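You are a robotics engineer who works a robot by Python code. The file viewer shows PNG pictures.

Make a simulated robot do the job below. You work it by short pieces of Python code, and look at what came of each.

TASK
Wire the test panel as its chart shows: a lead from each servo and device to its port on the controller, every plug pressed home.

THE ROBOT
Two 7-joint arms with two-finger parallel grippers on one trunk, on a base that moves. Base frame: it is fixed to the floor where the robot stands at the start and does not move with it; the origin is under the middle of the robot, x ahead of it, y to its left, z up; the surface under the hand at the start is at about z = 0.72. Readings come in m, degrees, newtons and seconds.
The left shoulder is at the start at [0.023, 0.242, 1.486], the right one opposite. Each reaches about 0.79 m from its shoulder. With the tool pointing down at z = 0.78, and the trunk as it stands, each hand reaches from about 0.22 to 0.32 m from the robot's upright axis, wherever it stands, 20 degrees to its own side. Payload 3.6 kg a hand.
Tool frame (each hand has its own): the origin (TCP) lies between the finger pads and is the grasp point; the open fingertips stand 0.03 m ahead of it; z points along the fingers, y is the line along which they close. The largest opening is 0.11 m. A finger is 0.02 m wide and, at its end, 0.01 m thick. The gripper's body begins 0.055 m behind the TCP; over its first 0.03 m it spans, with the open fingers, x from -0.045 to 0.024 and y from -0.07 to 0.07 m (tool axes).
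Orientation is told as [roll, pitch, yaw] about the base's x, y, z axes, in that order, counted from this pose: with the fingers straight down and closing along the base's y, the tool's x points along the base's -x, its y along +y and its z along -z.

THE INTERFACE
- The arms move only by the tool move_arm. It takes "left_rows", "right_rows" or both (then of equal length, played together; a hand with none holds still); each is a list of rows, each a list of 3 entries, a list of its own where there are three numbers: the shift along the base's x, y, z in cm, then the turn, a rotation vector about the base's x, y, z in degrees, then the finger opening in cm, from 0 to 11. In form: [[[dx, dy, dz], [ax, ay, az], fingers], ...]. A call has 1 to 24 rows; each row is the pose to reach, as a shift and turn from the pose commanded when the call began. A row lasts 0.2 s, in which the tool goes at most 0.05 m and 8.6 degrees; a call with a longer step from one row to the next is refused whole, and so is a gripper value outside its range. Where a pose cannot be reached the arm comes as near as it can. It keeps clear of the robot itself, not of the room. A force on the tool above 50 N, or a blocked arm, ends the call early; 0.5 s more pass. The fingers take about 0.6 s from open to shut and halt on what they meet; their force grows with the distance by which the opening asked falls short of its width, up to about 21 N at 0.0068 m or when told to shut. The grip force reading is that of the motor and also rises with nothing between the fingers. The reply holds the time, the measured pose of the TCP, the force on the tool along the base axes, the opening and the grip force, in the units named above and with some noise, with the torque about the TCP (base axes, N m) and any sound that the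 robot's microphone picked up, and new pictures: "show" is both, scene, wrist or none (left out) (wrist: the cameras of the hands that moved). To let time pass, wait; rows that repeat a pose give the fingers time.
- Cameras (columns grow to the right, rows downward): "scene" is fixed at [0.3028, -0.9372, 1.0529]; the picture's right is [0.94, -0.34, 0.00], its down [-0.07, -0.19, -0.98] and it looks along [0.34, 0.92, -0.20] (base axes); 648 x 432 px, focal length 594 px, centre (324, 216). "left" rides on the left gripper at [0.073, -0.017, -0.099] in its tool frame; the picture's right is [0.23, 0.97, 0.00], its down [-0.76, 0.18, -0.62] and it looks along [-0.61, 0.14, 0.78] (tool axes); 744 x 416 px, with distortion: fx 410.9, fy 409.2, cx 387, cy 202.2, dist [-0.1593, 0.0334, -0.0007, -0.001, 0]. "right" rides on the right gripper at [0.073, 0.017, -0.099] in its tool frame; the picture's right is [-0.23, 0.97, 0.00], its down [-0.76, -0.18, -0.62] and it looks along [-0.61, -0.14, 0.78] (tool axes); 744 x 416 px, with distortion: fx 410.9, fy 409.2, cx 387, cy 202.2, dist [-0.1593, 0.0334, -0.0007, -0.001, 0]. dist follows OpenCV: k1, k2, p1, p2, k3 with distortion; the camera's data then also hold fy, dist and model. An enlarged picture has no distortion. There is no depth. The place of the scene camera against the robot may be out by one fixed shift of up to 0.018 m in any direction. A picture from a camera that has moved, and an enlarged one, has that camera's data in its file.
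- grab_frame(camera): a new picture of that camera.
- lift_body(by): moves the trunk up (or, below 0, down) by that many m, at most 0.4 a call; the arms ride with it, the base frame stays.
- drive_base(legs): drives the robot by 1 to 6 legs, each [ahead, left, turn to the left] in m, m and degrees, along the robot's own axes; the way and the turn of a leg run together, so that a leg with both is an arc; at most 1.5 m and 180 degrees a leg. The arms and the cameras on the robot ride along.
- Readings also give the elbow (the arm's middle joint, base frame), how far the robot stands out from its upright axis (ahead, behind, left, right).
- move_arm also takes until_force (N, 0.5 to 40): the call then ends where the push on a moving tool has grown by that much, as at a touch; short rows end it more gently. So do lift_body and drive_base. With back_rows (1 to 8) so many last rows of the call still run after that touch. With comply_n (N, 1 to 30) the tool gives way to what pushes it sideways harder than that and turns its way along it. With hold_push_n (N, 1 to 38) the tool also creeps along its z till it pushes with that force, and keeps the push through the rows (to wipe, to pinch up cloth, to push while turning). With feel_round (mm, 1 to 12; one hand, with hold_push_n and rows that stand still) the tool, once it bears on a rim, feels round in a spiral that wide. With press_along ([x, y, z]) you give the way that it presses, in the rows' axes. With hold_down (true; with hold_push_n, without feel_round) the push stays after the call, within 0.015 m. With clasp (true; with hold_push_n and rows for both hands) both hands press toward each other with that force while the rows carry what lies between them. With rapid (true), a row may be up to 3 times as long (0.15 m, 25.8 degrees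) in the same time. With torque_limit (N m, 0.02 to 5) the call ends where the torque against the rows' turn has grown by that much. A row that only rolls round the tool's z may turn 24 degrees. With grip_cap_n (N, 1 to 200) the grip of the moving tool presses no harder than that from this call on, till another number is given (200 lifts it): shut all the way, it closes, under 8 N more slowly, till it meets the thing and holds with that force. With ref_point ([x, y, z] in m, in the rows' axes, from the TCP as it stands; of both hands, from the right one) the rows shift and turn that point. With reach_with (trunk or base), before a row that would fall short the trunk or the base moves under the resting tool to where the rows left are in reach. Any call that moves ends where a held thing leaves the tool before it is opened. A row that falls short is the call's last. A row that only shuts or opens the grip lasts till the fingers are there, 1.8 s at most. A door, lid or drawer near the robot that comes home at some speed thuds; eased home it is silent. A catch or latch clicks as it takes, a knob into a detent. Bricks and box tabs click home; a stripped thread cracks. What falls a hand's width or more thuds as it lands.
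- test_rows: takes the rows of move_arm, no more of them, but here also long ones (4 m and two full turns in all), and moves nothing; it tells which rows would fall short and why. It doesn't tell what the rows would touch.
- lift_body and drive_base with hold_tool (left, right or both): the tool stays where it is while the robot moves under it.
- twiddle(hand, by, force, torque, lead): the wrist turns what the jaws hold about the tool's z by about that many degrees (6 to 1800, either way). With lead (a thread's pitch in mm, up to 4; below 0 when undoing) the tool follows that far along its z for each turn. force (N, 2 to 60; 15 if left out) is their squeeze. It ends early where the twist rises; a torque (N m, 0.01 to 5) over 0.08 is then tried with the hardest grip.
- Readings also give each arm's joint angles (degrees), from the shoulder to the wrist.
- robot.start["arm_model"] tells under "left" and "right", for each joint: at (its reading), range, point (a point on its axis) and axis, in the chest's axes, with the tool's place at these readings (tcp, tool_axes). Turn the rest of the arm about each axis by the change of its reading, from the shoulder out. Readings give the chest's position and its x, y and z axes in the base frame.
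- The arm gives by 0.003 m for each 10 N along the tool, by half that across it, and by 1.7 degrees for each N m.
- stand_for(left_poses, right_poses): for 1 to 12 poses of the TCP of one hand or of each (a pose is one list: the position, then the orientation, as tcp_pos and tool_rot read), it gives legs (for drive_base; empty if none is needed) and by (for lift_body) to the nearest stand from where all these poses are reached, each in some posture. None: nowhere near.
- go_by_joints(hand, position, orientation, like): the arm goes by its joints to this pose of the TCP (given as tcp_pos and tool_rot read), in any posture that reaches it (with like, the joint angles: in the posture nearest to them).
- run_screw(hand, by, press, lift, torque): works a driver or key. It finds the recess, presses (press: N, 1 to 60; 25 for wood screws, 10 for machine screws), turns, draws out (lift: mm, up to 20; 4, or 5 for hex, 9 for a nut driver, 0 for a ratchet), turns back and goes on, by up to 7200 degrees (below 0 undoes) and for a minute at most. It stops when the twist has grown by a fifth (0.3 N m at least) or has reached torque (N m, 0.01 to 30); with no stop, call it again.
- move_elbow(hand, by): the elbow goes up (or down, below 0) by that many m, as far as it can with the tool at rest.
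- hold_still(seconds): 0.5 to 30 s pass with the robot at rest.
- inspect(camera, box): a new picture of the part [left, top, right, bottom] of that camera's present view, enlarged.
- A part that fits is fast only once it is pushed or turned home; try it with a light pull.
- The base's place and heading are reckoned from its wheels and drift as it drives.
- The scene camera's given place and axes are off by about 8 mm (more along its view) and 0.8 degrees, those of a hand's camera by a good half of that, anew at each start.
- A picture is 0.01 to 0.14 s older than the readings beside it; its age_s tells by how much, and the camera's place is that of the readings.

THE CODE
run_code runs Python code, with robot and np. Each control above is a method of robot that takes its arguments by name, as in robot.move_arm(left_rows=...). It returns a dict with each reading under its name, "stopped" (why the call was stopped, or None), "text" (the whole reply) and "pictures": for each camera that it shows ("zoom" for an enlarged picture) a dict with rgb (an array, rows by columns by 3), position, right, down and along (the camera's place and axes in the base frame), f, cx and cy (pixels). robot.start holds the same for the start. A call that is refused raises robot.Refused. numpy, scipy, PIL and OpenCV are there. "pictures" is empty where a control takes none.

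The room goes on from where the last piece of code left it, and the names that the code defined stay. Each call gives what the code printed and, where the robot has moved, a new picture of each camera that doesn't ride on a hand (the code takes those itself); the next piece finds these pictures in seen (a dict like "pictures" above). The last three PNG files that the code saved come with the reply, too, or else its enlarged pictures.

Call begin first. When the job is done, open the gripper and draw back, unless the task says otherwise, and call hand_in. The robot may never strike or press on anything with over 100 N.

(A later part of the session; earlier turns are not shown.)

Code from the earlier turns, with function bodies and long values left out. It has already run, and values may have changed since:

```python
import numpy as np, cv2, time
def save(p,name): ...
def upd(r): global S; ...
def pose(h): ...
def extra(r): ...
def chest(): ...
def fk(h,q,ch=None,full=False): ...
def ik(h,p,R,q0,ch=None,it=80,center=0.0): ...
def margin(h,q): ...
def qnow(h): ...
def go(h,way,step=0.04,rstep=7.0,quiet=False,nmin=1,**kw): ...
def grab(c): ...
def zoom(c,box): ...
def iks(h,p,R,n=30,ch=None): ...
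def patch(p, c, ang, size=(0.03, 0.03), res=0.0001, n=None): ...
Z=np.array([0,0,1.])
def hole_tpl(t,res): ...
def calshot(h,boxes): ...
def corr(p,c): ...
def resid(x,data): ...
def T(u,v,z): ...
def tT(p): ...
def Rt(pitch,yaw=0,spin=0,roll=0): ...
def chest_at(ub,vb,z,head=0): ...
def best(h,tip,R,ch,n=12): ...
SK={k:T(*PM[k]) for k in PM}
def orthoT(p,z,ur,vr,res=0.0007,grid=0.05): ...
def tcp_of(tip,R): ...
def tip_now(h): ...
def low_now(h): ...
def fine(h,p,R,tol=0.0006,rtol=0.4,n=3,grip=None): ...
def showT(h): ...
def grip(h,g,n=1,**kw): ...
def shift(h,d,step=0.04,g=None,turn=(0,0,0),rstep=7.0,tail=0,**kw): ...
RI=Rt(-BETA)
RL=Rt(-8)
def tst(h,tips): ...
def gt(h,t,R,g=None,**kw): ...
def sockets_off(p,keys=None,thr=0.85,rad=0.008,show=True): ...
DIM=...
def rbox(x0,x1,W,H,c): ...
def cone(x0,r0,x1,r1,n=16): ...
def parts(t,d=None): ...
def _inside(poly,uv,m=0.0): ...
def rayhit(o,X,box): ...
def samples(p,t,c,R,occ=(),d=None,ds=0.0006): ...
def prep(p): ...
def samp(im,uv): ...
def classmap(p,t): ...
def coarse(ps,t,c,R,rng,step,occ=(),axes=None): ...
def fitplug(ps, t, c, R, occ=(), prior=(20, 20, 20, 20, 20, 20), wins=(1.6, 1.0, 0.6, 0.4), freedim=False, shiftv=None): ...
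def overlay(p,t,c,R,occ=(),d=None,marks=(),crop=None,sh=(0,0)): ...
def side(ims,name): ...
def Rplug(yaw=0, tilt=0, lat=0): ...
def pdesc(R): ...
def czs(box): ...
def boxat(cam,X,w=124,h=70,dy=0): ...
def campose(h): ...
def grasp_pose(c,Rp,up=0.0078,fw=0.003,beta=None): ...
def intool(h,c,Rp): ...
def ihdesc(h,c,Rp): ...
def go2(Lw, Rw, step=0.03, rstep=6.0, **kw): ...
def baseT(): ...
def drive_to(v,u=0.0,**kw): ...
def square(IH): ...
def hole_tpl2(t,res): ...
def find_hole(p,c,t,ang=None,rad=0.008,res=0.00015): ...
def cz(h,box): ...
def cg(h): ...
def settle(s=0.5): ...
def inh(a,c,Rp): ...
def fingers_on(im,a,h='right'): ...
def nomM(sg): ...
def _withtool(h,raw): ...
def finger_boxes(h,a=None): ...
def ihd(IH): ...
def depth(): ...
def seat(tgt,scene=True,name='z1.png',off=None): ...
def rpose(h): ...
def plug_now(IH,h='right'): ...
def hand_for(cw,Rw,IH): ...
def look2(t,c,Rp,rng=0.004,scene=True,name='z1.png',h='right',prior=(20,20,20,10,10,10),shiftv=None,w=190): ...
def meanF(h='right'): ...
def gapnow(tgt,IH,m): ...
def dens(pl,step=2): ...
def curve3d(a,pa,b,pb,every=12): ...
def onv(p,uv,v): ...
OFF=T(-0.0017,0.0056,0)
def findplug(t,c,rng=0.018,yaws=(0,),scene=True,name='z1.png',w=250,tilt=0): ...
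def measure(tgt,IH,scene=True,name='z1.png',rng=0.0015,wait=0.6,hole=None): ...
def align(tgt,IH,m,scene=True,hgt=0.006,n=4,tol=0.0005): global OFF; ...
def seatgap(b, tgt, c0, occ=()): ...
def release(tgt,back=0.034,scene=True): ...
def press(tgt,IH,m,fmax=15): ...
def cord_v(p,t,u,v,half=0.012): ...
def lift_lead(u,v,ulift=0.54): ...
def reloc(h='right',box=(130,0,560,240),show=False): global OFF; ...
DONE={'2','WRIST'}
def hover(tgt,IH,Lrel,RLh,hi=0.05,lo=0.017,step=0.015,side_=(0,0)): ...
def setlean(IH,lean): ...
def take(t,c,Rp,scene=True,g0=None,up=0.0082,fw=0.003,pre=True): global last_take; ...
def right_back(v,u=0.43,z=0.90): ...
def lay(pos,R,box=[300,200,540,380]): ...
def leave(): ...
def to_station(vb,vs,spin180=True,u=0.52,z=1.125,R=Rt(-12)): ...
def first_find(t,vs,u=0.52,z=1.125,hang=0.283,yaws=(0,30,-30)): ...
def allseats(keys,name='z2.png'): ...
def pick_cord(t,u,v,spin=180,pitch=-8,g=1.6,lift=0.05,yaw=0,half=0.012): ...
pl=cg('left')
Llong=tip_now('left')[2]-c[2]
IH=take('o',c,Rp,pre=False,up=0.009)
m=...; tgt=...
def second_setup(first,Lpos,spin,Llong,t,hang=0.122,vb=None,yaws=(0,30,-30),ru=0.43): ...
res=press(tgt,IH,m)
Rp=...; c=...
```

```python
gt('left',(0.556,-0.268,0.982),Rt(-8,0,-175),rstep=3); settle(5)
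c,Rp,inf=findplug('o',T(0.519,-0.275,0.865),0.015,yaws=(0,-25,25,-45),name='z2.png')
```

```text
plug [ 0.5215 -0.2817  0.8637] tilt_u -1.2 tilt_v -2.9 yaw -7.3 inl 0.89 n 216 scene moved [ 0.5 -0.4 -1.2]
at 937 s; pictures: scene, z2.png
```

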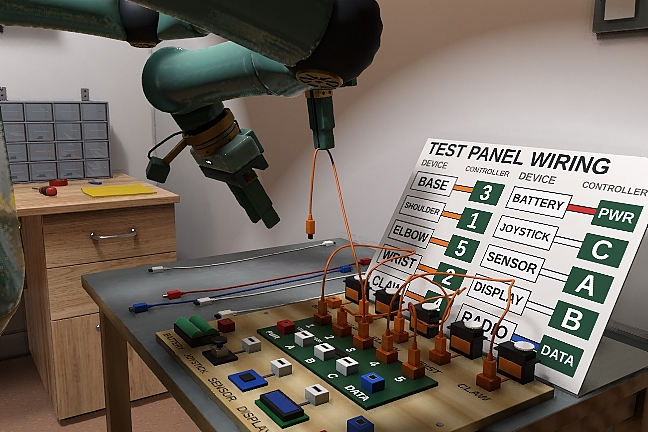

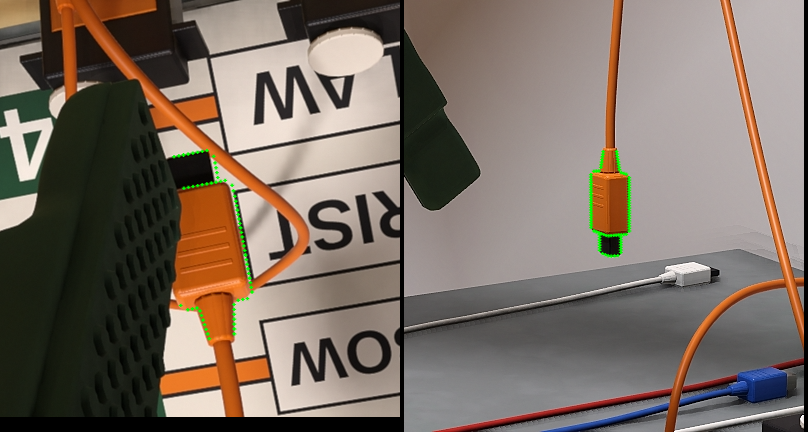

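```python
Lshort=tip_now('left')[2]-c[2]; print(Lshort)
IH=take('o',c,Rp,up=0.009)
def carry(cT,IH,Lrel,RLh,step=0.012,f=3.5):
    s=T(*cT)+OFF
    r=go2((tcp_of(s+T(*Lrel),RLh),RLh),hand_for(s,Rplug(),IH),step=step,until_force=f)
    return r is not None and not r['stopped']
if IH is not None:
    tgt='BASE'; RL2=Rt(-15,0,-195); Lr=(0.04,-0.012,Lshort-0.01)
    ok=carry((0.52,-0.238,0.83),IH,Lr,RL2) and carry((0.548,-0.238,0.778),IH,Lr,RL2) and carry((0.586,-0.244,0.764),IH,(0.042,-0.012,Lshort-0.024),RL2,step=0.008)
    showT('left'); showT('right')
    m=measure(tgt,IH,wait=1.0,name=None); side([last_take]+m['ims'],'z1.png'); save(czs([260,190,470,350]),'z2.png'); save(cg('right'),'r.png')
```

```text
0.11864023951053448
plug [ 0.5217 -0.283   0.8634] tilt_u -1.1 tilt_v -3.9 yaw -9.9 sc 3.0 inl 0.91 n 194 | fingertip (up,w,fw) [10.7  2.6  2.1] lean 32.0 side -0.9 twist -2.9 [ 0.1 -0.8]
held: fingertip (up,w,fw) [8.8 0.3 3.7] lean 32.0 side 0.0 twist 0.0 inl 0.98/64 gap 0.012
left tipT [ 0.6265 -0.262   0.8583] rpyT [ -3.6  14.2 164.6] F [-0.1, -1.4, 0.9] gap 0.0023 q [79, 6, -80, 58, 86, -93, -114] elb [ 0.37 -0.05  1.1 ]
right tipT [ 0.5936 -0.2483  0.774 ] rpyT [ -0.2 -32.   -0. ] F [0.0, 0.2, -0.2] gap 0.0119 q [73, -5, -98, 58, 58, -74, 100] elb [ 0.34 -0.48  1.06]
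hole [-2.4 -6.1] sc 0.98 dplug [-0.   0.2 -0. ] inl 0.90/48 HAND [ 0.9 -0.7 11.3] | sc 2.9 tilt_u 0.6 tilt_v -0.2 yaw 0.0 inl 0.90/103 BOTH [-1.1 -0.5 12.6]
at 951 s; pictures: scene, z1.png, z2.png, r.png
```

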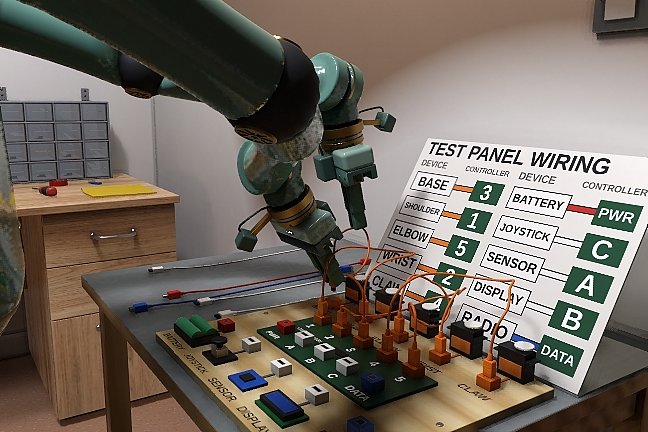

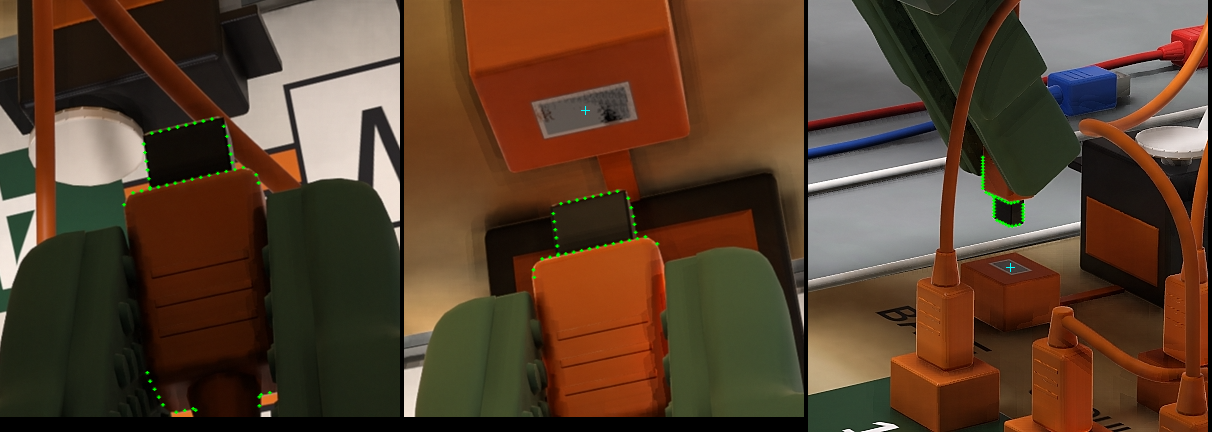

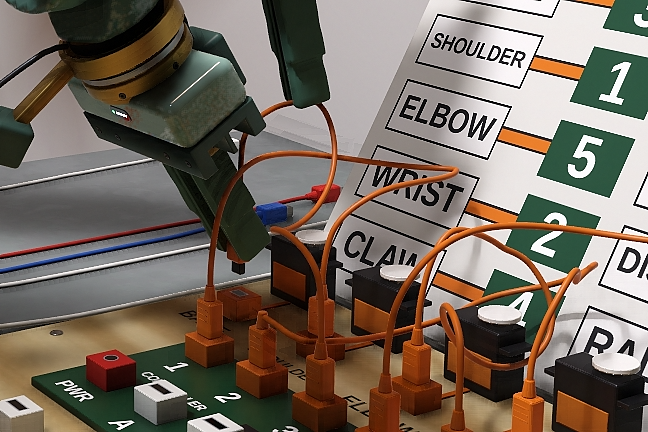

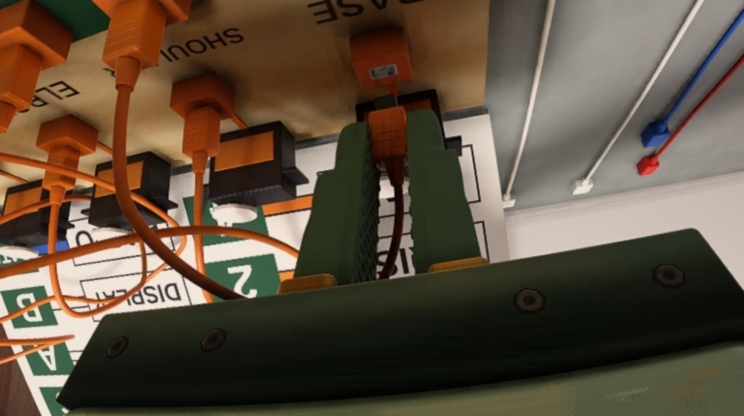

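```python
m=align(tgt,IH,m,hgt=0.007,tol=0.0006)
if m['ok']:
    res=press(tgt,IH,m)
    if res and res[0]<1.5:
        vs=release(tgt); DONE.add(tgt); cv2.imwrite('z2.png',cv2.imread('z1.png'))
        r=shift('right',T(-0.04,0.008,0.045),step=0.008,until_force=3); print(r['stopped'])
        r=shift('right',T(-0.04,0.0,0.05),step=0.012,until_force=3); print(r['stopped'])
        gt('right',(0.43,-0.33,0.92),Rt(-25,10),8.0)
        lay((0.655,-0.262,0.825),Rt(-25,0,-200),box=[260,190,470,350])
```

```text
hole [-2.3 -6.7] sc 0.97 dplug [ 0. -0. -0.] inl 0.96/48 HAND [ 2.  -0.8  4.9] | sc 3.0 tilt_u 0.9 tilt_v -0.3 yaw -0.2 inl 0.92/103 BOTH [ 0.  -0.5  6.2]
push: gap 3.5 F [ 0.2 -1.3  6.6] ; gap -0.3 F [-1.9 -1.8  9.3]; gap 0.1 F [-0.9 -2.9 13.4]; 
seat (score, gap mm) [0.98 0.2 ]
None
None
left tipT [ 0.6527 -0.2675  0.8253] rpyT [ -9.4  23.5 158.3] F [0.4, -0.1, 0.0] gap 0.0023 q [76, 4, -84, 55, 70, -79, -119] elb [ 0.36 -0.06  1.08]
at 975 s; pictures: scene, z2.png, r.png, z1.png
```

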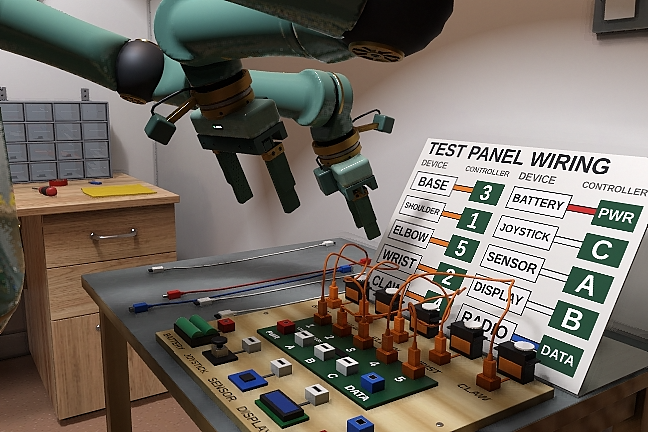

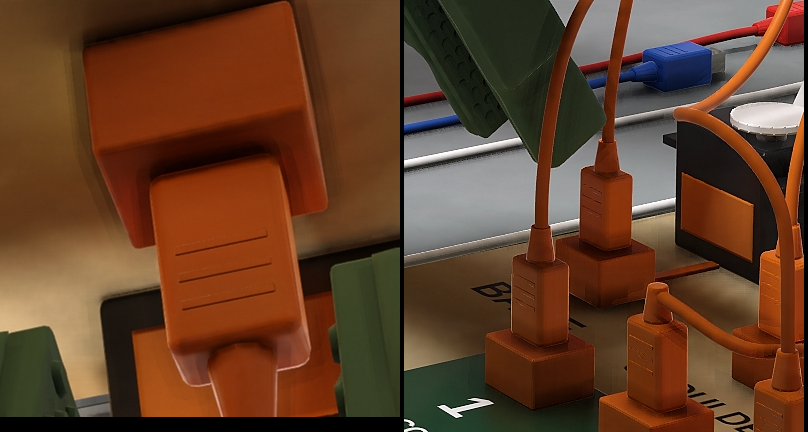

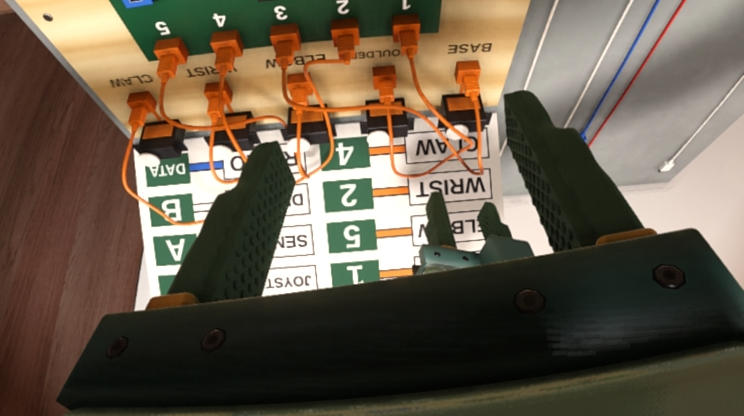

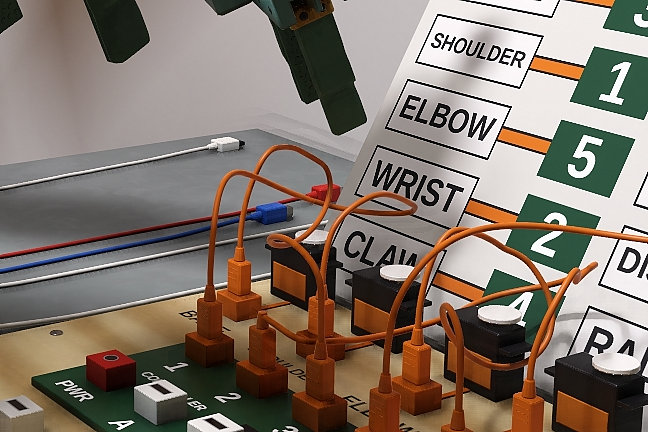

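```python
if leave():
    gt('left',(0.53,-0.045,0.9),Rt(-8,0,180),1.6); settle()
    pl=cg('left'); save(orthoT(pl,0.722,(0.36,0.6),(-0.2,0.05),0.0006,0.02),'o1.png')
    ok=pick_cord('r',0.535,-0.046); save(grab('left'),'l.png')
```

```text
cord at -0.0465 contrast 92 width 3.0 mm; fingertip [ 0.5339 -0.045   0.7536]
gap 0.0022 low 0.7216
gap 0.0022
at 993 s; pictures: scene, o1.png, l.png
```

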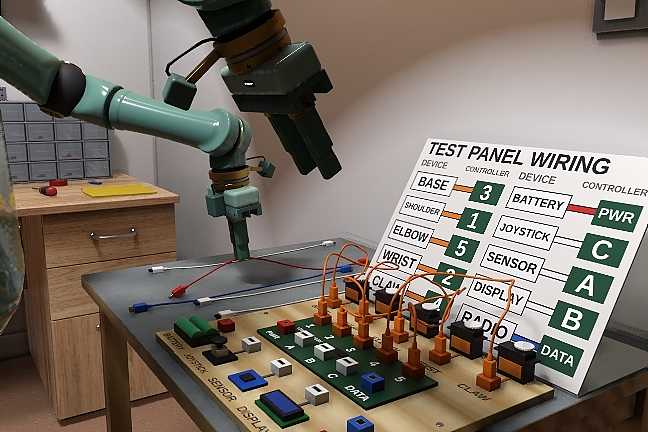

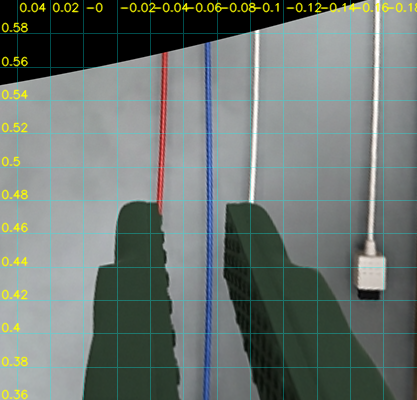

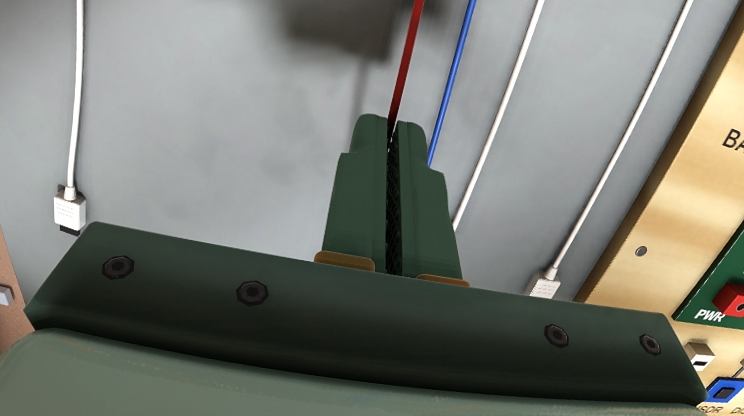

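```python
UB=-0.06
def to_station(vb,vs,u=0.46,z=1.125,R=Rt(-12)):
    v0=tT(tip_now('left'))[1]
    drive_to(baseT()[1],UB); b=baseT(); vrel=vs-vb
    gt('left',(u,max(v0,b[1]+0.1),z),Rt(-12,0,270),step=0.02,rstep=6)
    gt('left',(u,b[1]+vrel,z),R,step=0.02,rstep=6)
    if abs(vb-b[1])>0.015: drive_to(vb,UB)
    gt('left',(u,vs,z),R); showT('left')
def calib_dims(t,c,Rp):
    vs=[cz('right',boxat('right',c+0.004*Z,150,84)),czs(boxat('scene',c+0.006*Z,108,72))]; occ=finger_boxes('right',vs[0])
    c,Rp,inf=fitplug(vs,t,c,Rp,occ,freedim=True,wins=(2,1.6,1.0,0.6,0.4)); print(tT(c),pdesc(Rp),'dims',np.round(inf['d'],2),round(inf['inl'],2))
    side([overlay(v,t,c,Rp,occ,d=inf['d'],crop=400) for v in vs],'z1.png'); return c,Rp,inf
lift_lead(0.535,-0.0465,0.56); to_station(-0.30,-0.26)
c,Rp,inf=first_find('r',-0.26,u=0.46,hang=0.281)
c,Rp,inf=calib_dims('r',c,Rp)
```

```text
base [-0.0568 -0.2904 12.4   ]
left tipT [ 0.4601 -0.2606  1.125 ] rpyT [  0.3 -12.   -0.1] F [0.1, 0.8, -0.5] gap 0.0021 q [134, 13, -113, 88, 142, -91, 94] elb [ 0.27 -0.01  1.37]
OFF [-3.3 -2.5  0. ] 4 spread [0.8 0.4]
plug [ 0.4392 -0.2598  0.8438] tilt_u 3.1 tilt_v 2.2 yaw 11.4 inl 0.76 n 217 scene moved [ 0.1 -1.1  0.4]
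[ 0.441  -0.2595  0.8431] tilt_u 1.7 tilt_v -0.7 yaw -4.5 dims [19.4  11.71 11.45  8.5   5.32  5.5 ] 0.96
at 1017 s; pictures: scene, z2.png, z1.png
```

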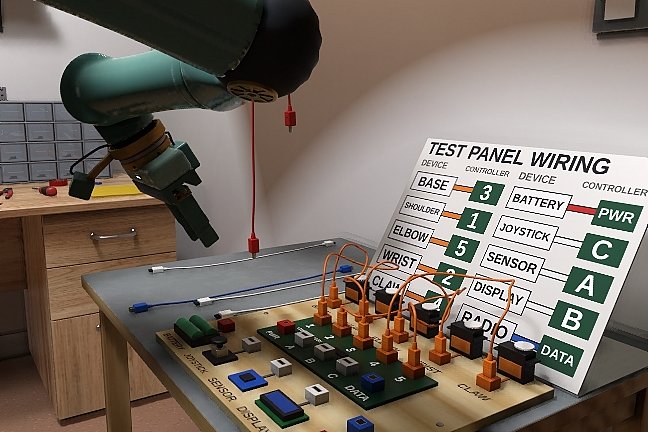

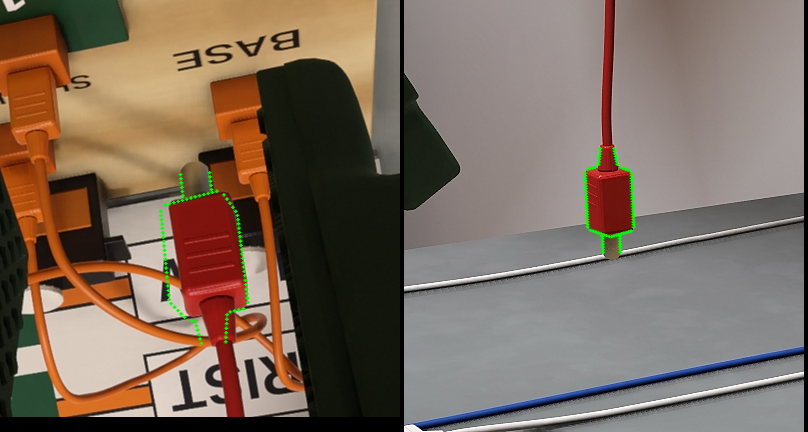

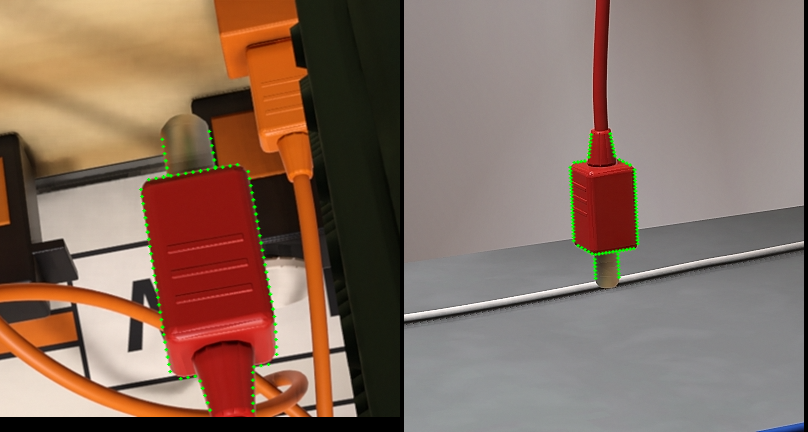

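```python
DIM['r']=[19.55,11.65,11.5,8.3,5.35,5.35]
Llong=tip_now('left')[2]-c[2]; print(Llong)
IH=take('r',c,Rp,pre=False,up=0.009)
if IH is not None:
    tgt='PWR'; ok=hover(tgt,IH,(0.025,0.015,Llong-0.008),RL,hi=0.05,lo=0.018); showT('left'); showT('right')
    if ok: m=measure(tgt,IH,wait=1.0,name=None); m=align(tgt,IH,m,hgt=0.007,tol=0.0006); side([last_take]+m['ims'],'z1.png')
```

```text
0.28207833098626167
plug [ 0.4442 -0.2594  0.8409] tilt_u 1.6 tilt_v -1.2 yaw -4.3 sc 1.9 inl 0.92 n 159 | fingertip (up,w,fw) [10.5  1.2  0.1] lean 31.7 side -0.3 twist 0.1 [-2.9 -1.6]
held: fingertip (up,w,fw) [8.9 0.1 3. ] lean 31.7 side 0.0 twist 0.0 inl 1.00/36 gap 0.0107
left tipT [ 0.4915 -0.292   1.0282] rpyT [ 0.1 -8.4  0. ] F [-0.8, 0.4, -0.7] gap 0.0021 q [121, 6, -115, 77, 135, -85, 90] elb [ 0.31 -0.05  1.31]
right tipT [ 0.4695 -0.3035  0.7796] rpyT [  0.2 -31.8  -0. ] F [0.0, 0.2, 0.8] gap 0.0107 q [73, 11, -101, 87, 57, -85, 116] elb [ 0.29 -0.57  1.06]
hole [-3.3 -3.6] sc 0.97 dplug [-0.   0.1 -0. ] inl 0.86/35 HAND [-0.3  3.6 11.3] | sc 1.8 tilt_u 0.5 tilt_v -0.6 yaw 0.2 inl 0.97/74 BOTH [-1.8  3.7 12.4]
hole [-0.9 -3.7] sc 0.97 dplug [ 0.1  0.1 -0.1] inl 0.86/35 HAND [ 0.6 -0.4  6. ] | sc 1.6 tilt_u 0.5 tilt_v 0.2 yaw 0.1 inl 0.89/75 BOTH [-0.4 -0.3  6.8]
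at 1029 s; pictures: scene, z1.png
```

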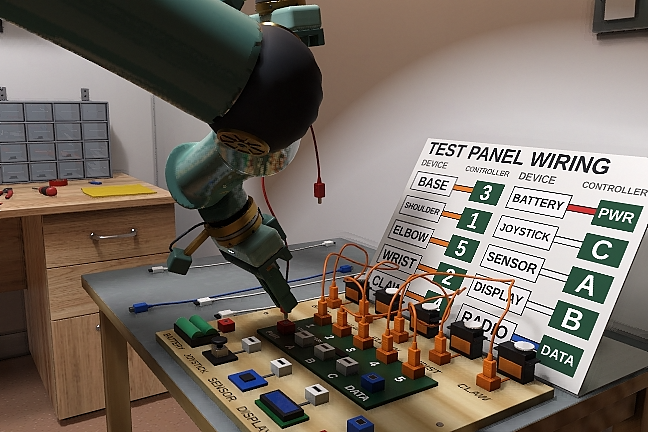

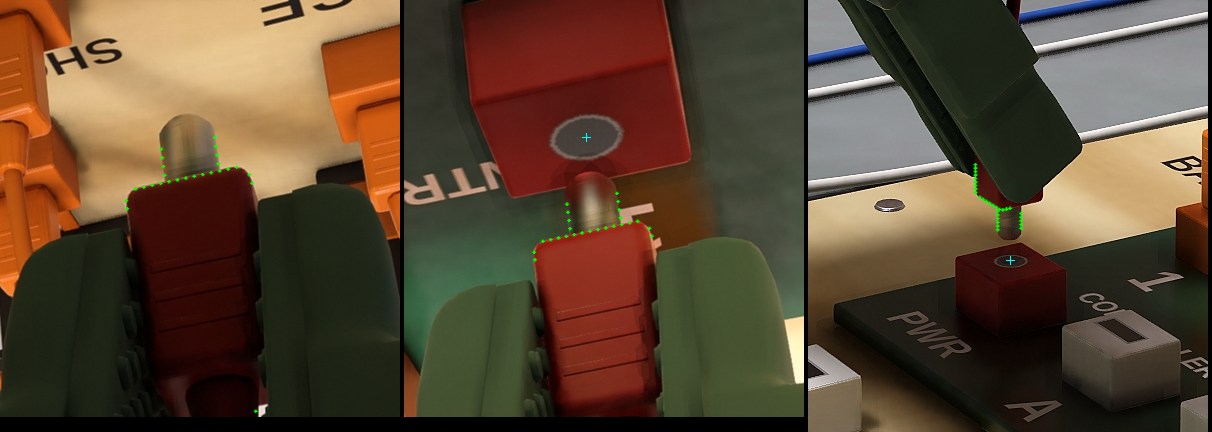

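```python
res=press(tgt,IH,m)
if res and res[0]<1.5:
    vs=release(tgt); DONE.add(tgt)
    c,Rp,inf=second_setup('PWR',(0.462,-0.262,1.008),-176,Llong,'r',ru=0.37,yaws=(0,20,-20))
```

```text
push: gap 4.7 F [ 0.1 -1.4  5.2] ; gap 1.0 F [-2.2 -1.5  6.6]; gap 0.1 F [-1.1 -1.1 15.3]; 
seat (score, gap mm) [ 0.92 -0.4 ]
left tipT [ 0.4637 -0.2626  1.0066] rpyT [   0.4    7.7 -176.1] F [0.2, 0.4, 0.1] gap 0.0022 q [97, 16, -84, 89, 120, -115, -65] elb [ 0.32 -0.    1.2 ]
plug [ 0.4214 -0.2702  0.8911] tilt_u -1.2 tilt_v -2.4 yaw -0.2 inl 0.92 n 243 scene moved [0.1 1.  0.1]
at 1060 s; pictures: scene, z1.png, z2.png
```

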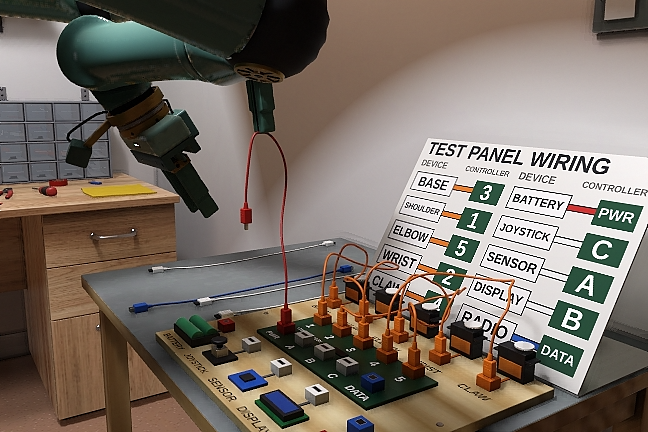

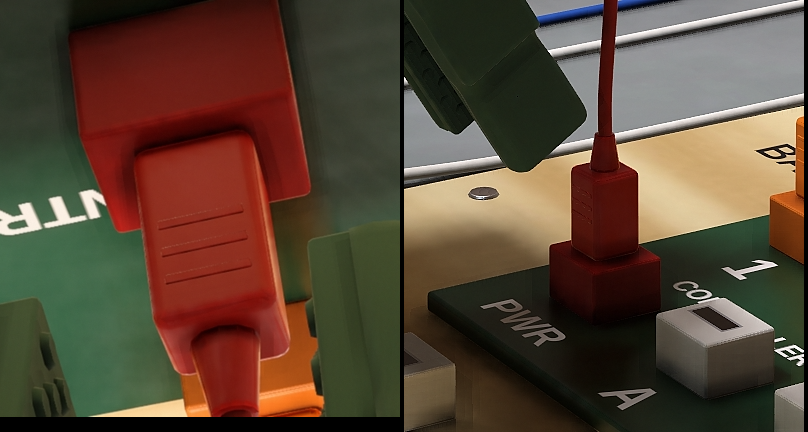

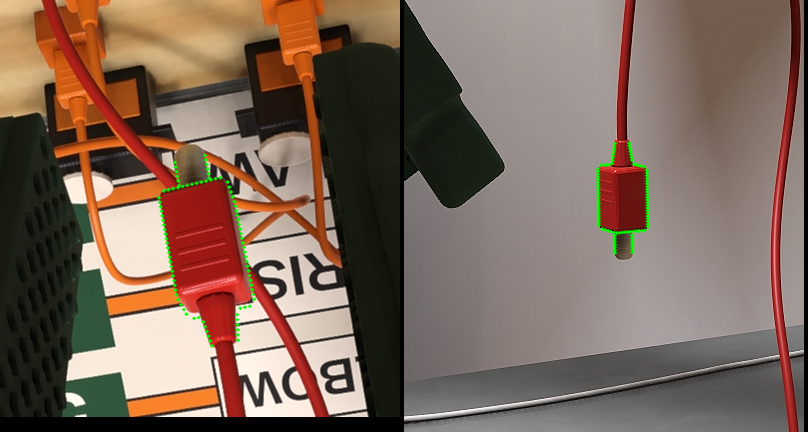

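```python
Lshort=tip_now('left')[2]-c[2]; print(Lshort)
IH=take('r',c,Rp,up=0.009,pre=False)
if IH is not None:
    tgt='BATTERY'; RL2=Rt(-10,0,-150)
    ok=hover(tgt,IH,(0.042,0.022,Lshort-0.01),RL2,hi=0.08,lo=0.018); showT('left'); showT('right')
    if ok: m=measure(tgt,IH,wait=1.0,name=None); m=align(tgt,IH,m,hgt=0.007,tol=0.0006); side([last_take]+m['ims'],'z1.png')
```

```text
0.11559419919514635
plug [ 0.417  -0.2751  0.8929] tilt_u -2.0 tilt_v -2.9 yaw 3.2 sc 1.3 inl 0.87 n 123 | fingertip (up,w,fw) [6.8 2.9 7. ] lean 32.5 side -0.6 twist 3.8 [7.7 3.5]
held: fingertip (up,w,fw) [ 9.6 -1.4  3. ] lean 31.7 side 0.0 twist 0.0 inl 0.69/62 gap 0.0109
left tipT [ 0.4483 -0.2241  0.8523] rpyT [   5.     8.8 -149.6] F [0.3, -0.3, 0.4] gap 0.0021 q [81, 24, -91, 95, 94, -97, -46] elb [0.3  0.04 1.11]
right tipT [ 0.4105 -0.2448  0.7726] rpyT [ -0.4 -31.5   0.4] F [0.2, -0.3, -0.1] gap 0.0109 q [68, 2, -102, 88, 57, -96, 127] elb [ 0.28 -0.52  1.04]
hole [-0.9 -3.8] sc 0.93 dplug [ 0.   0.1 -0.1] inl 0.89/53 HAND [-0.7  1.1  8.4] | sc 0.6 tilt_u -0.0 tilt_v -0.4 yaw 0.0 inl 0.84/82 BOTH [5.4 0.2 4.4]
hole [-0.9 -2.4] sc 0.94 dplug [ 0.1  0.1 -0.1] inl 0.84/56 HAND [-5.8  1.  11.7] | sc 0.6 tilt_u 0.5 tilt_v -0.6 yaw 0.1 inl 0.84/75 BOTH [0.2 0.1 7.8]
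at 1078 s; pictures: scene, z1.png
```

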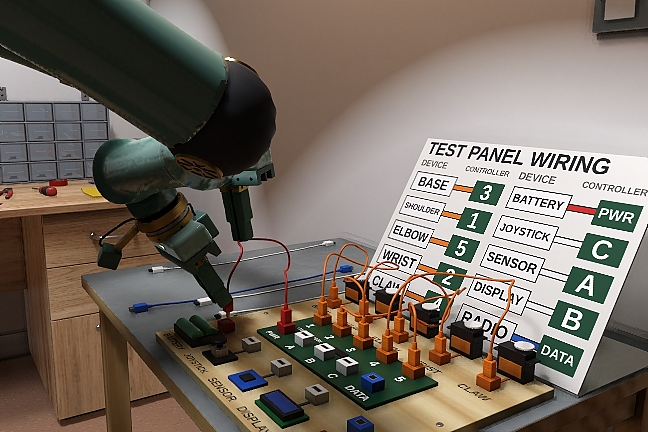

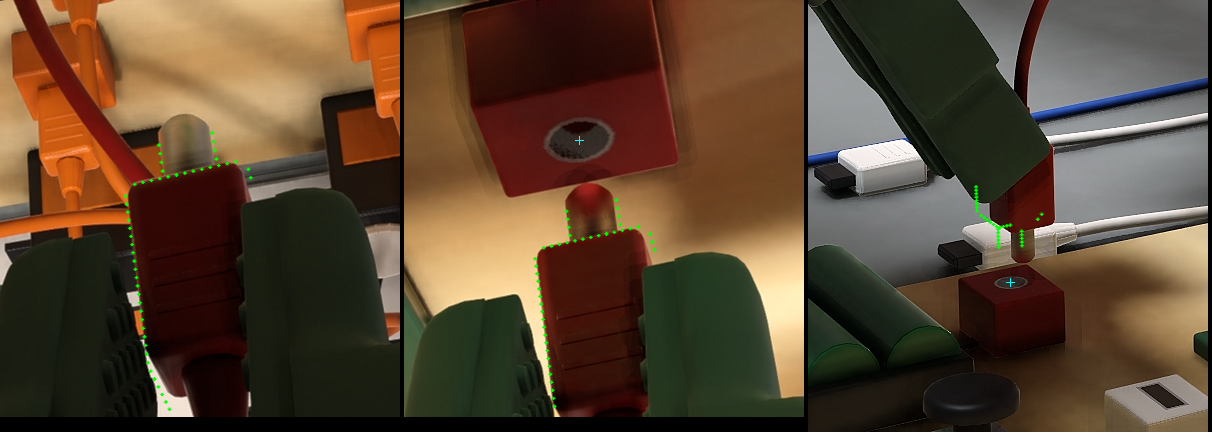

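```python
src=open('lib4.py').read()
old="out.append(np.concatenate([s2[v]*(0.1 if shiftv and v in shiftv else 100) for v in range(nv)]))"
new="out.append(np.concatenate([np.array([s2[v]@ep[v]*100,s2[v]@[-ep[v][1],ep[v][0]]*0.1]) if shiftv and v in shiftv else s2[v]*100 for v in range(nv)]))"
assert old in src
src=src.replace(old,new)
old2="    def cur(x): return c0+R0_@(x[:3]*1e-3), R0_@rv(x[3:6])"
src=src.replace(old2,"    ep=[np.array([1.,0])]+[unit(proj(p,c+0.002*unit(c-ps[0]['position']))-proj(p,c)) for p in ps[1:]]\n"+old2)
# keep the along-ray shift out of the search: it is not a free parameter
src=src.replace("s2=y[12:].reshape(nv,2)\n","s2=y[12:].reshape(nv,2); s2=np.array([s2[v]-ep[v]*(s2[v]@ep[v]) if shiftv and v in shiftv else s2[v]*0 for v in range(nv)])\n")
src=src.replace("x=so.x[:6]; sh=so.x[12:].reshape(nv,2)","x=so.x[:6]; sh=so.x[12:].reshape(nv,2); sh=np.array([sh[v]-ep[v]*(sh[v]@ep[v]) if shiftv and v in shiftv else sh[v]*0 for v in range(nv)])")
keep=dict(DIM); open('lib4.py','w').write(src); fb=finger_boxes; exec(src); finger_boxes=fb; DIM.update(keep)
pL,RLc=pose('left'); pR,RRc=pose('right')
go2((pL+T(0.008,-0.02,0.115),Rt(-8,0,-176)),(pR+T(0.01,-0.005,0.08),RRc),step=0.012,until_force=3.5)
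grip('right',3.2); shift('right',T(-0.05,0,0.025),step=0.012); settle(5); showT('left')
g=tT(tip_now('left'))+[-0.038,-0.005,-0.117]
c,Rp,inf=findplug('r',T(*g),0.018,yaws=(0,20,-20),name='z2.png'); print(inf['sh'])
```

```text
>> left joints allow a turn about the tool's z of: [120.0, -270.0] | right joints allow a turn about the tool's z of: [80.0, -320.0] | stopped in row 9 (left hand): the force on the tool changed by as much as was asked; the commanded pose now lies on the row's line, as far along as the tool got
left tipT [ 0.4545 -0.2408  0.9448] rpyT [   1.4    8.4 -170.8] F [0.5, 0.0, -0.7] gap 0.0021 q [91, 21, -87, 95, 110, -108, -62] elb [0.31 0.03 1.16]
plug [ 0.4292 -0.2495  0.827 ] tilt_u 1.8 tilt_v 1.8 yaw 1.0 inl 0.88 n 252 scene moved [ 0.1 -0.5  0.5]
[[-0.      0.    ]
 [-0.0648  0.1488]]
at 1093 s; pictures: scene, z2.png
```

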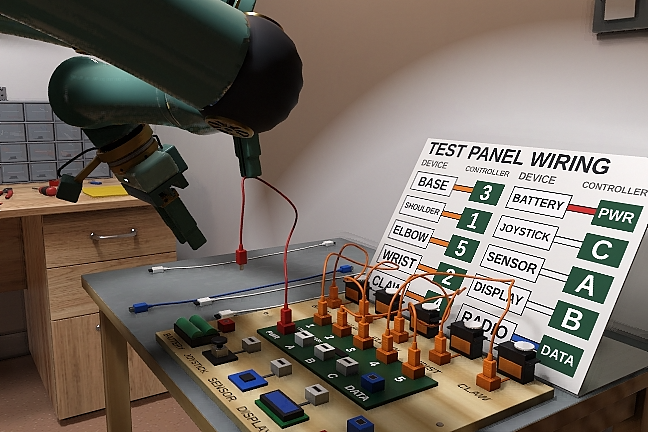

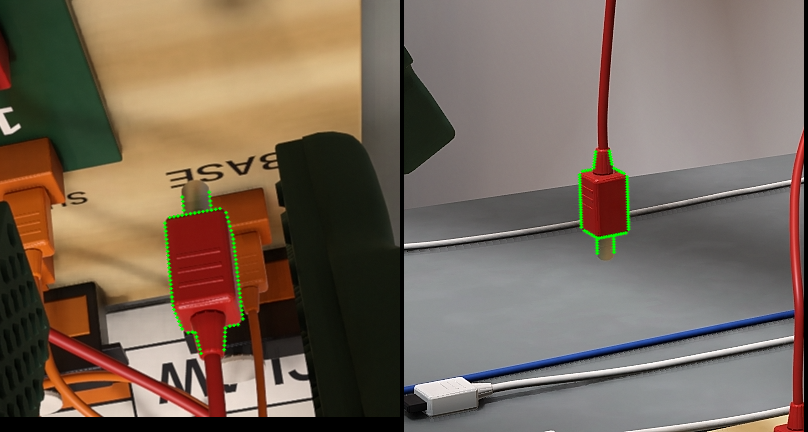

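```python
IH=take('r',c,Rp,up=0.009,pre=True)
if IH is not None:
    b=czs(boxat('scene',plug_now(IH)[0],108,72)); side([last_take,overlay(b,'r',*plug_now(IH),finger_boxes('right'),crop=400)],'z2.png')
    tgt='BATTERY'; RL2=Rt(-10,0,-150)
    ok=hover(tgt,IH,(0.042,0.022,Lshort-0.012),RL2,hi=0.05,lo=0.018); showT('left'); showT('right')
    if ok: m=measure(tgt,IH,wait=1.0)
```

```text
plug [ 0.4282 -0.2503  0.826 ] tilt_u 1.7 tilt_v 1.9 yaw -0.7 sc 1.8 inl 0.91 n 170 | fingertip (up,w,fw) [9.2 1.1 3.7] lean 32.0 side -0.0 twist -1.6 [ 0.4 -0.8]
held: fingertip (up,w,fw) [ 8.7 -0.   2.8] lean 31.9 side 0.0 twist 0.0 inl 0.88/40 gap 0.0109
left tipT [ 0.4464 -0.2245  0.8524] rpyT [   5.3    8.5 -149.7] F [-0.6, 0.2, -0.5] gap 0.0021 q [82, 24, -91, 96, 94, -97, -45] elb [0.3  0.04 1.11]
right tipT [ 0.4103 -0.2451  0.7718] rpyT [ -0.2 -32.   -0.1] F [0.1, 0.3, 0.2] gap 0.0109 q [67, 2, -101, 89, 56, -98, 127] elb [ 0.27 -0.53  1.03]
hole [-0.8 -2.5] sc 0.97 dplug [ 0.   0.  -0.1] inl 0.94/62 HAND [-0.9 -0.5  9. ] | sc 1.5 tilt_u 0.5 tilt_v -0.3 yaw -0.2 inl 0.90/93 BOTH [-0.9 -0.6  9.1]
at 1105 s; pictures: scene, z2.png, z1.png
```

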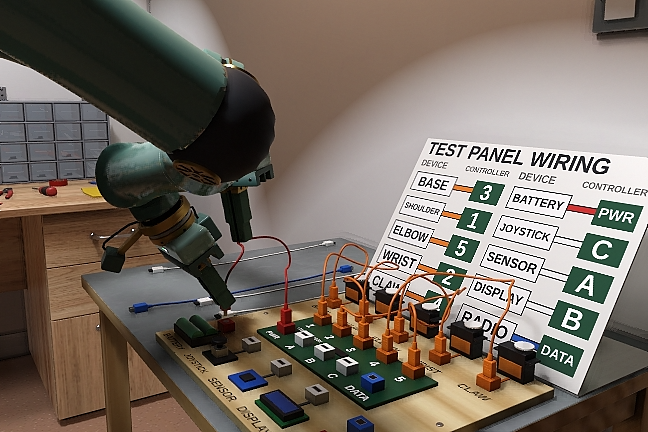

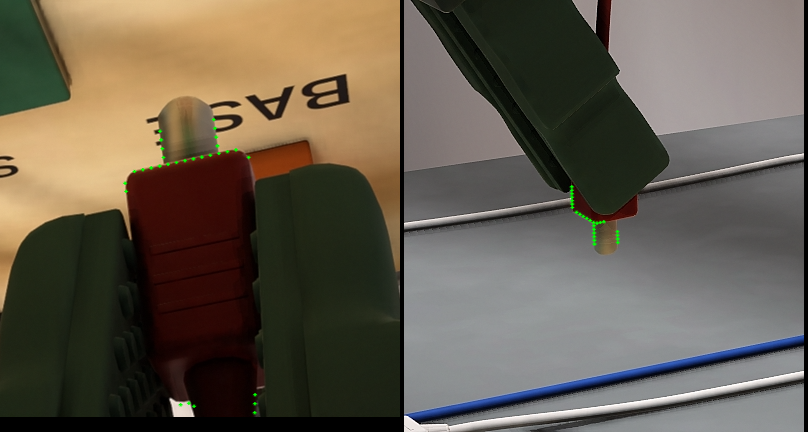

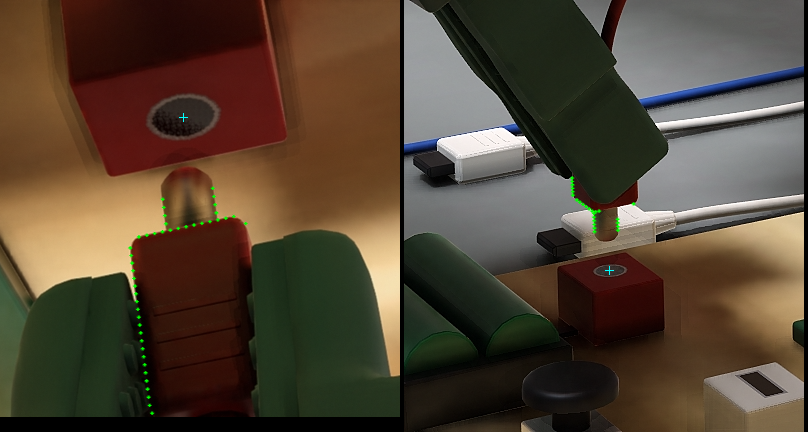

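```python
def right_back(v,u=0.31,z=0.90):
    r=shift('right',T(-0.035,0,0.045),step=0.012,until_force=3)
    if r['stopped']: print('right hand met something'); return False
    gt('right',(u,v,z),Rt(-25,10),8.0); return True
m=align(tgt,IH,m,hgt=0.007,tol=0.0006)
if m['ok']:
    res=press(tgt,IH,m)
    if res and res[0]<1.5:
        vs=release(tgt); DONE.add(tgt); cv2.imwrite('z2.png',cv2.imread('z1.png'))
        if right_back(-0.34): lay((0.46,-0.228,0.835),Rt(-12,0,-160),box=[170,200,380,370])
```

```text
hole [-2.9 -2.7] sc 0.96 dplug [ 0.   0.  -0.1] inl 0.97/61 HAND [ 1.3 -0.5  6. ] | sc 1.5 tilt_u 0.1 tilt_v -0.5 yaw -0.3 inl 0.88/94 BOTH [ 0.1 -0.4  6.8]
push: gap 6.5 F [-1.1 -1.   5.7] ; gap 1.8 F [-0.1 -2.8  8.1]; gap 0.5 F [-0.4 -1.1  1.5]; gap 0.3 F [-0.2 -1.2  1.6]; gap -0.3 F [-0.6 -3.  11.8]; gap -0.4 F [-1.5 -3.  13.9]; 
seat (score, gap mm) [0.88 0.1 ]
left tipT [ 0.4581 -0.2322  0.8345] rpyT [   4.1   11.2 -159.7] F [0.2, 0.4, -0.9] gap 0.0021 q [80, 22, -92, 92, 89, -95, -56] elb [0.3  0.03 1.1 ]
at 1135 s; pictures: scene, z2.png, r.png, z1.png
```

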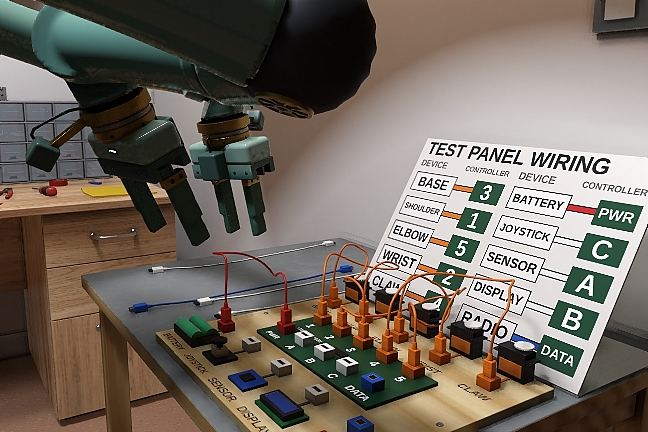

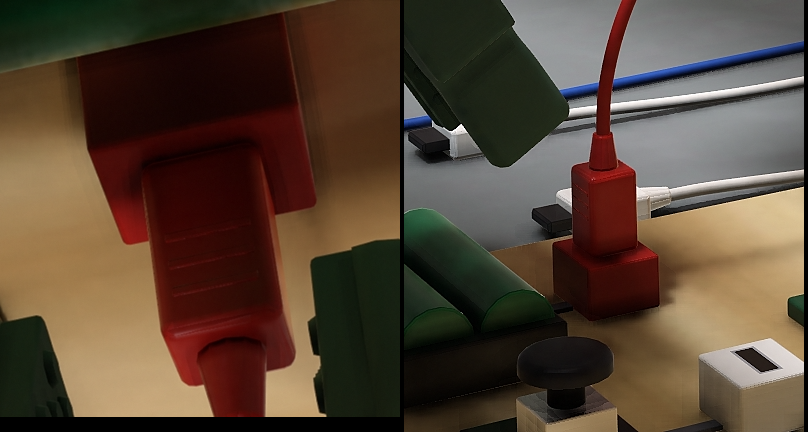

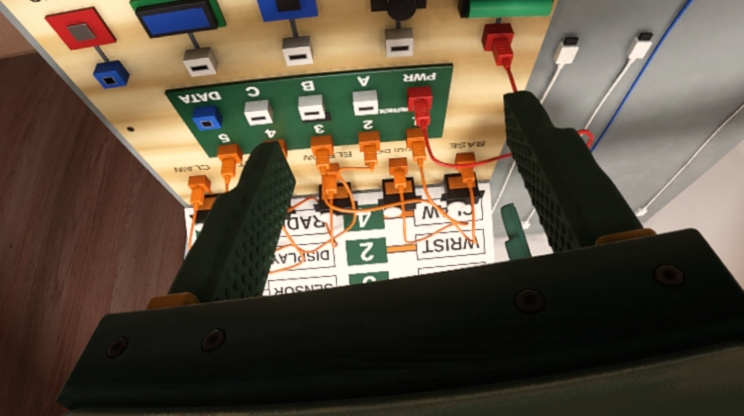

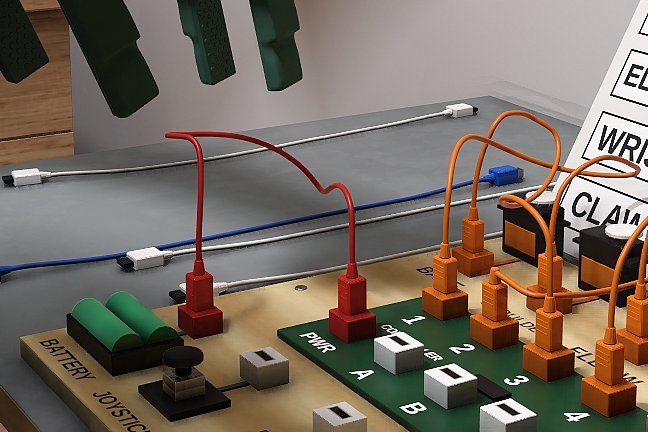

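```python
def leave():
    r=shift('left',T(-0.01,0,0.07),step=0.012,until_force=2.5)
    if r['stopped']: extra(r); return False
    b=baseT(); gt('left',(0.47,b[1]+0.2,1.0),Rt(-8,0,180),3.0)
    gt('right',(0.34,b[1]-0.17,1.0),RI,3.2); return True
if leave():
    drive_to(-0.30,0.0)
    gt('left',(0.555,-0.10,0.93),Rt(-8,0,180),1.6); settle()
    pl=cg('left'); save(orthoT(pl,0.722,(0.38,0.62),(-0.28,0.0),0.0006,0.02),'o1.png'); save(pl,'l.png')
```

```text
>> right hand out of reach, approached as far as the arm can: row 3 (row 3: joint 4 at its end (1 is at the shoulder); short by 0.009 m and 1.0 degrees) | right joints allow a turn about the tool's z of: [30.0, -310.0]
base [ 0.     -0.3013 12.2   ]
at 1143 s; pictures: scene, o1.png, l.png
```

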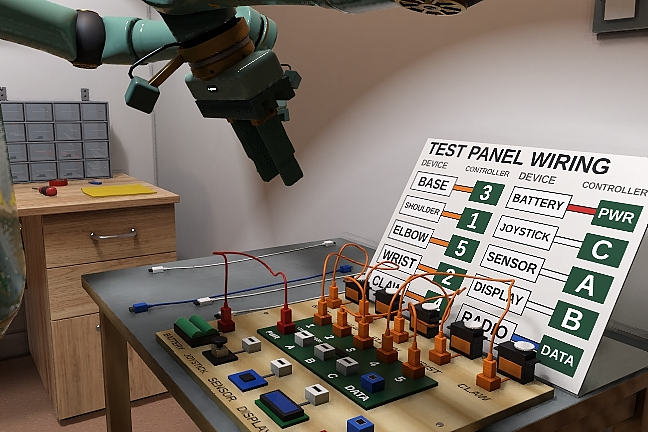

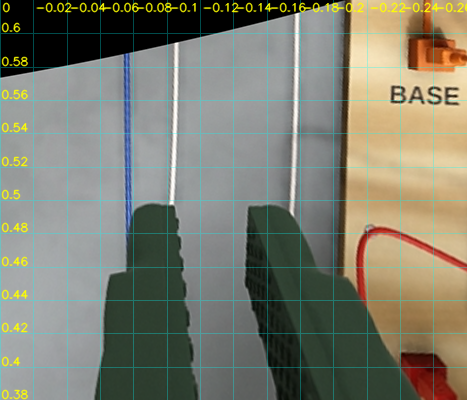

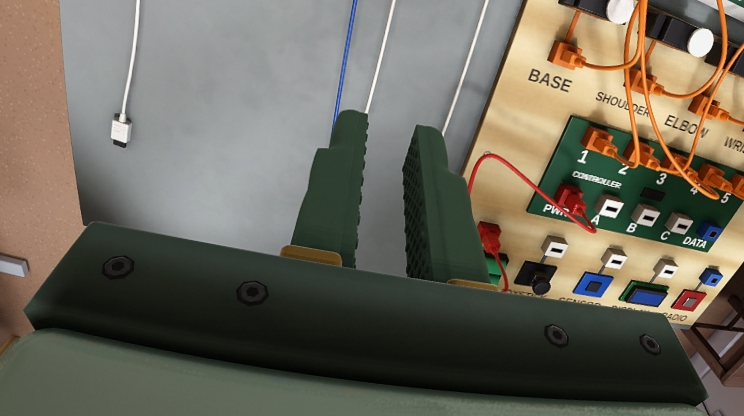

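```python
if pick_cord('w',0.562,-0.105):
    lift_lead(0.562,-0.105,0.58); to_station(-0.42,-0.39,u=0.45)
    c,Rp,inf=first_find('w',-0.39,u=0.45,hang=0.281)
    c,Rp,inf=calib_dims('w',c,Rp)
```

```text
cord at -0.1034 contrast 113 width 2.2 mm; fingertip [ 0.5632 -0.1069  0.7545]
gap 0.0024 low 0.7196
gap 0.0024
base [-0.0623 -0.3017 12.2   ]
base [-0.0616 -0.4182 12.    ]
left tipT [ 0.4503 -0.3893  1.1244] rpyT [  0.2 -11.7  -0. ] F [-0.1, 0.2, -0.1] gap 0.0023 q [138, 12, -117, 89, 144, -87, 92] elb [ 0.26 -0.14  1.38]
OFF [-3.6 -1.6  0. ] 5 spread [1.1 0.4]
plug [ 0.4331 -0.3891  0.8424] tilt_u 2.4 tilt_v -0.5 yaw 1.2 inl 0.78 n 295 scene moved [-0.   0.6  0.1]
[ 0.4334 -0.3891  0.8424] tilt_u 2.1 tilt_v -0.8 yaw 1.8 dims [19.75 15.85  8.32  7.5  11.27  3.89] 0.82
at 1178 s; pictures: scene, z2.png, z1.png
```

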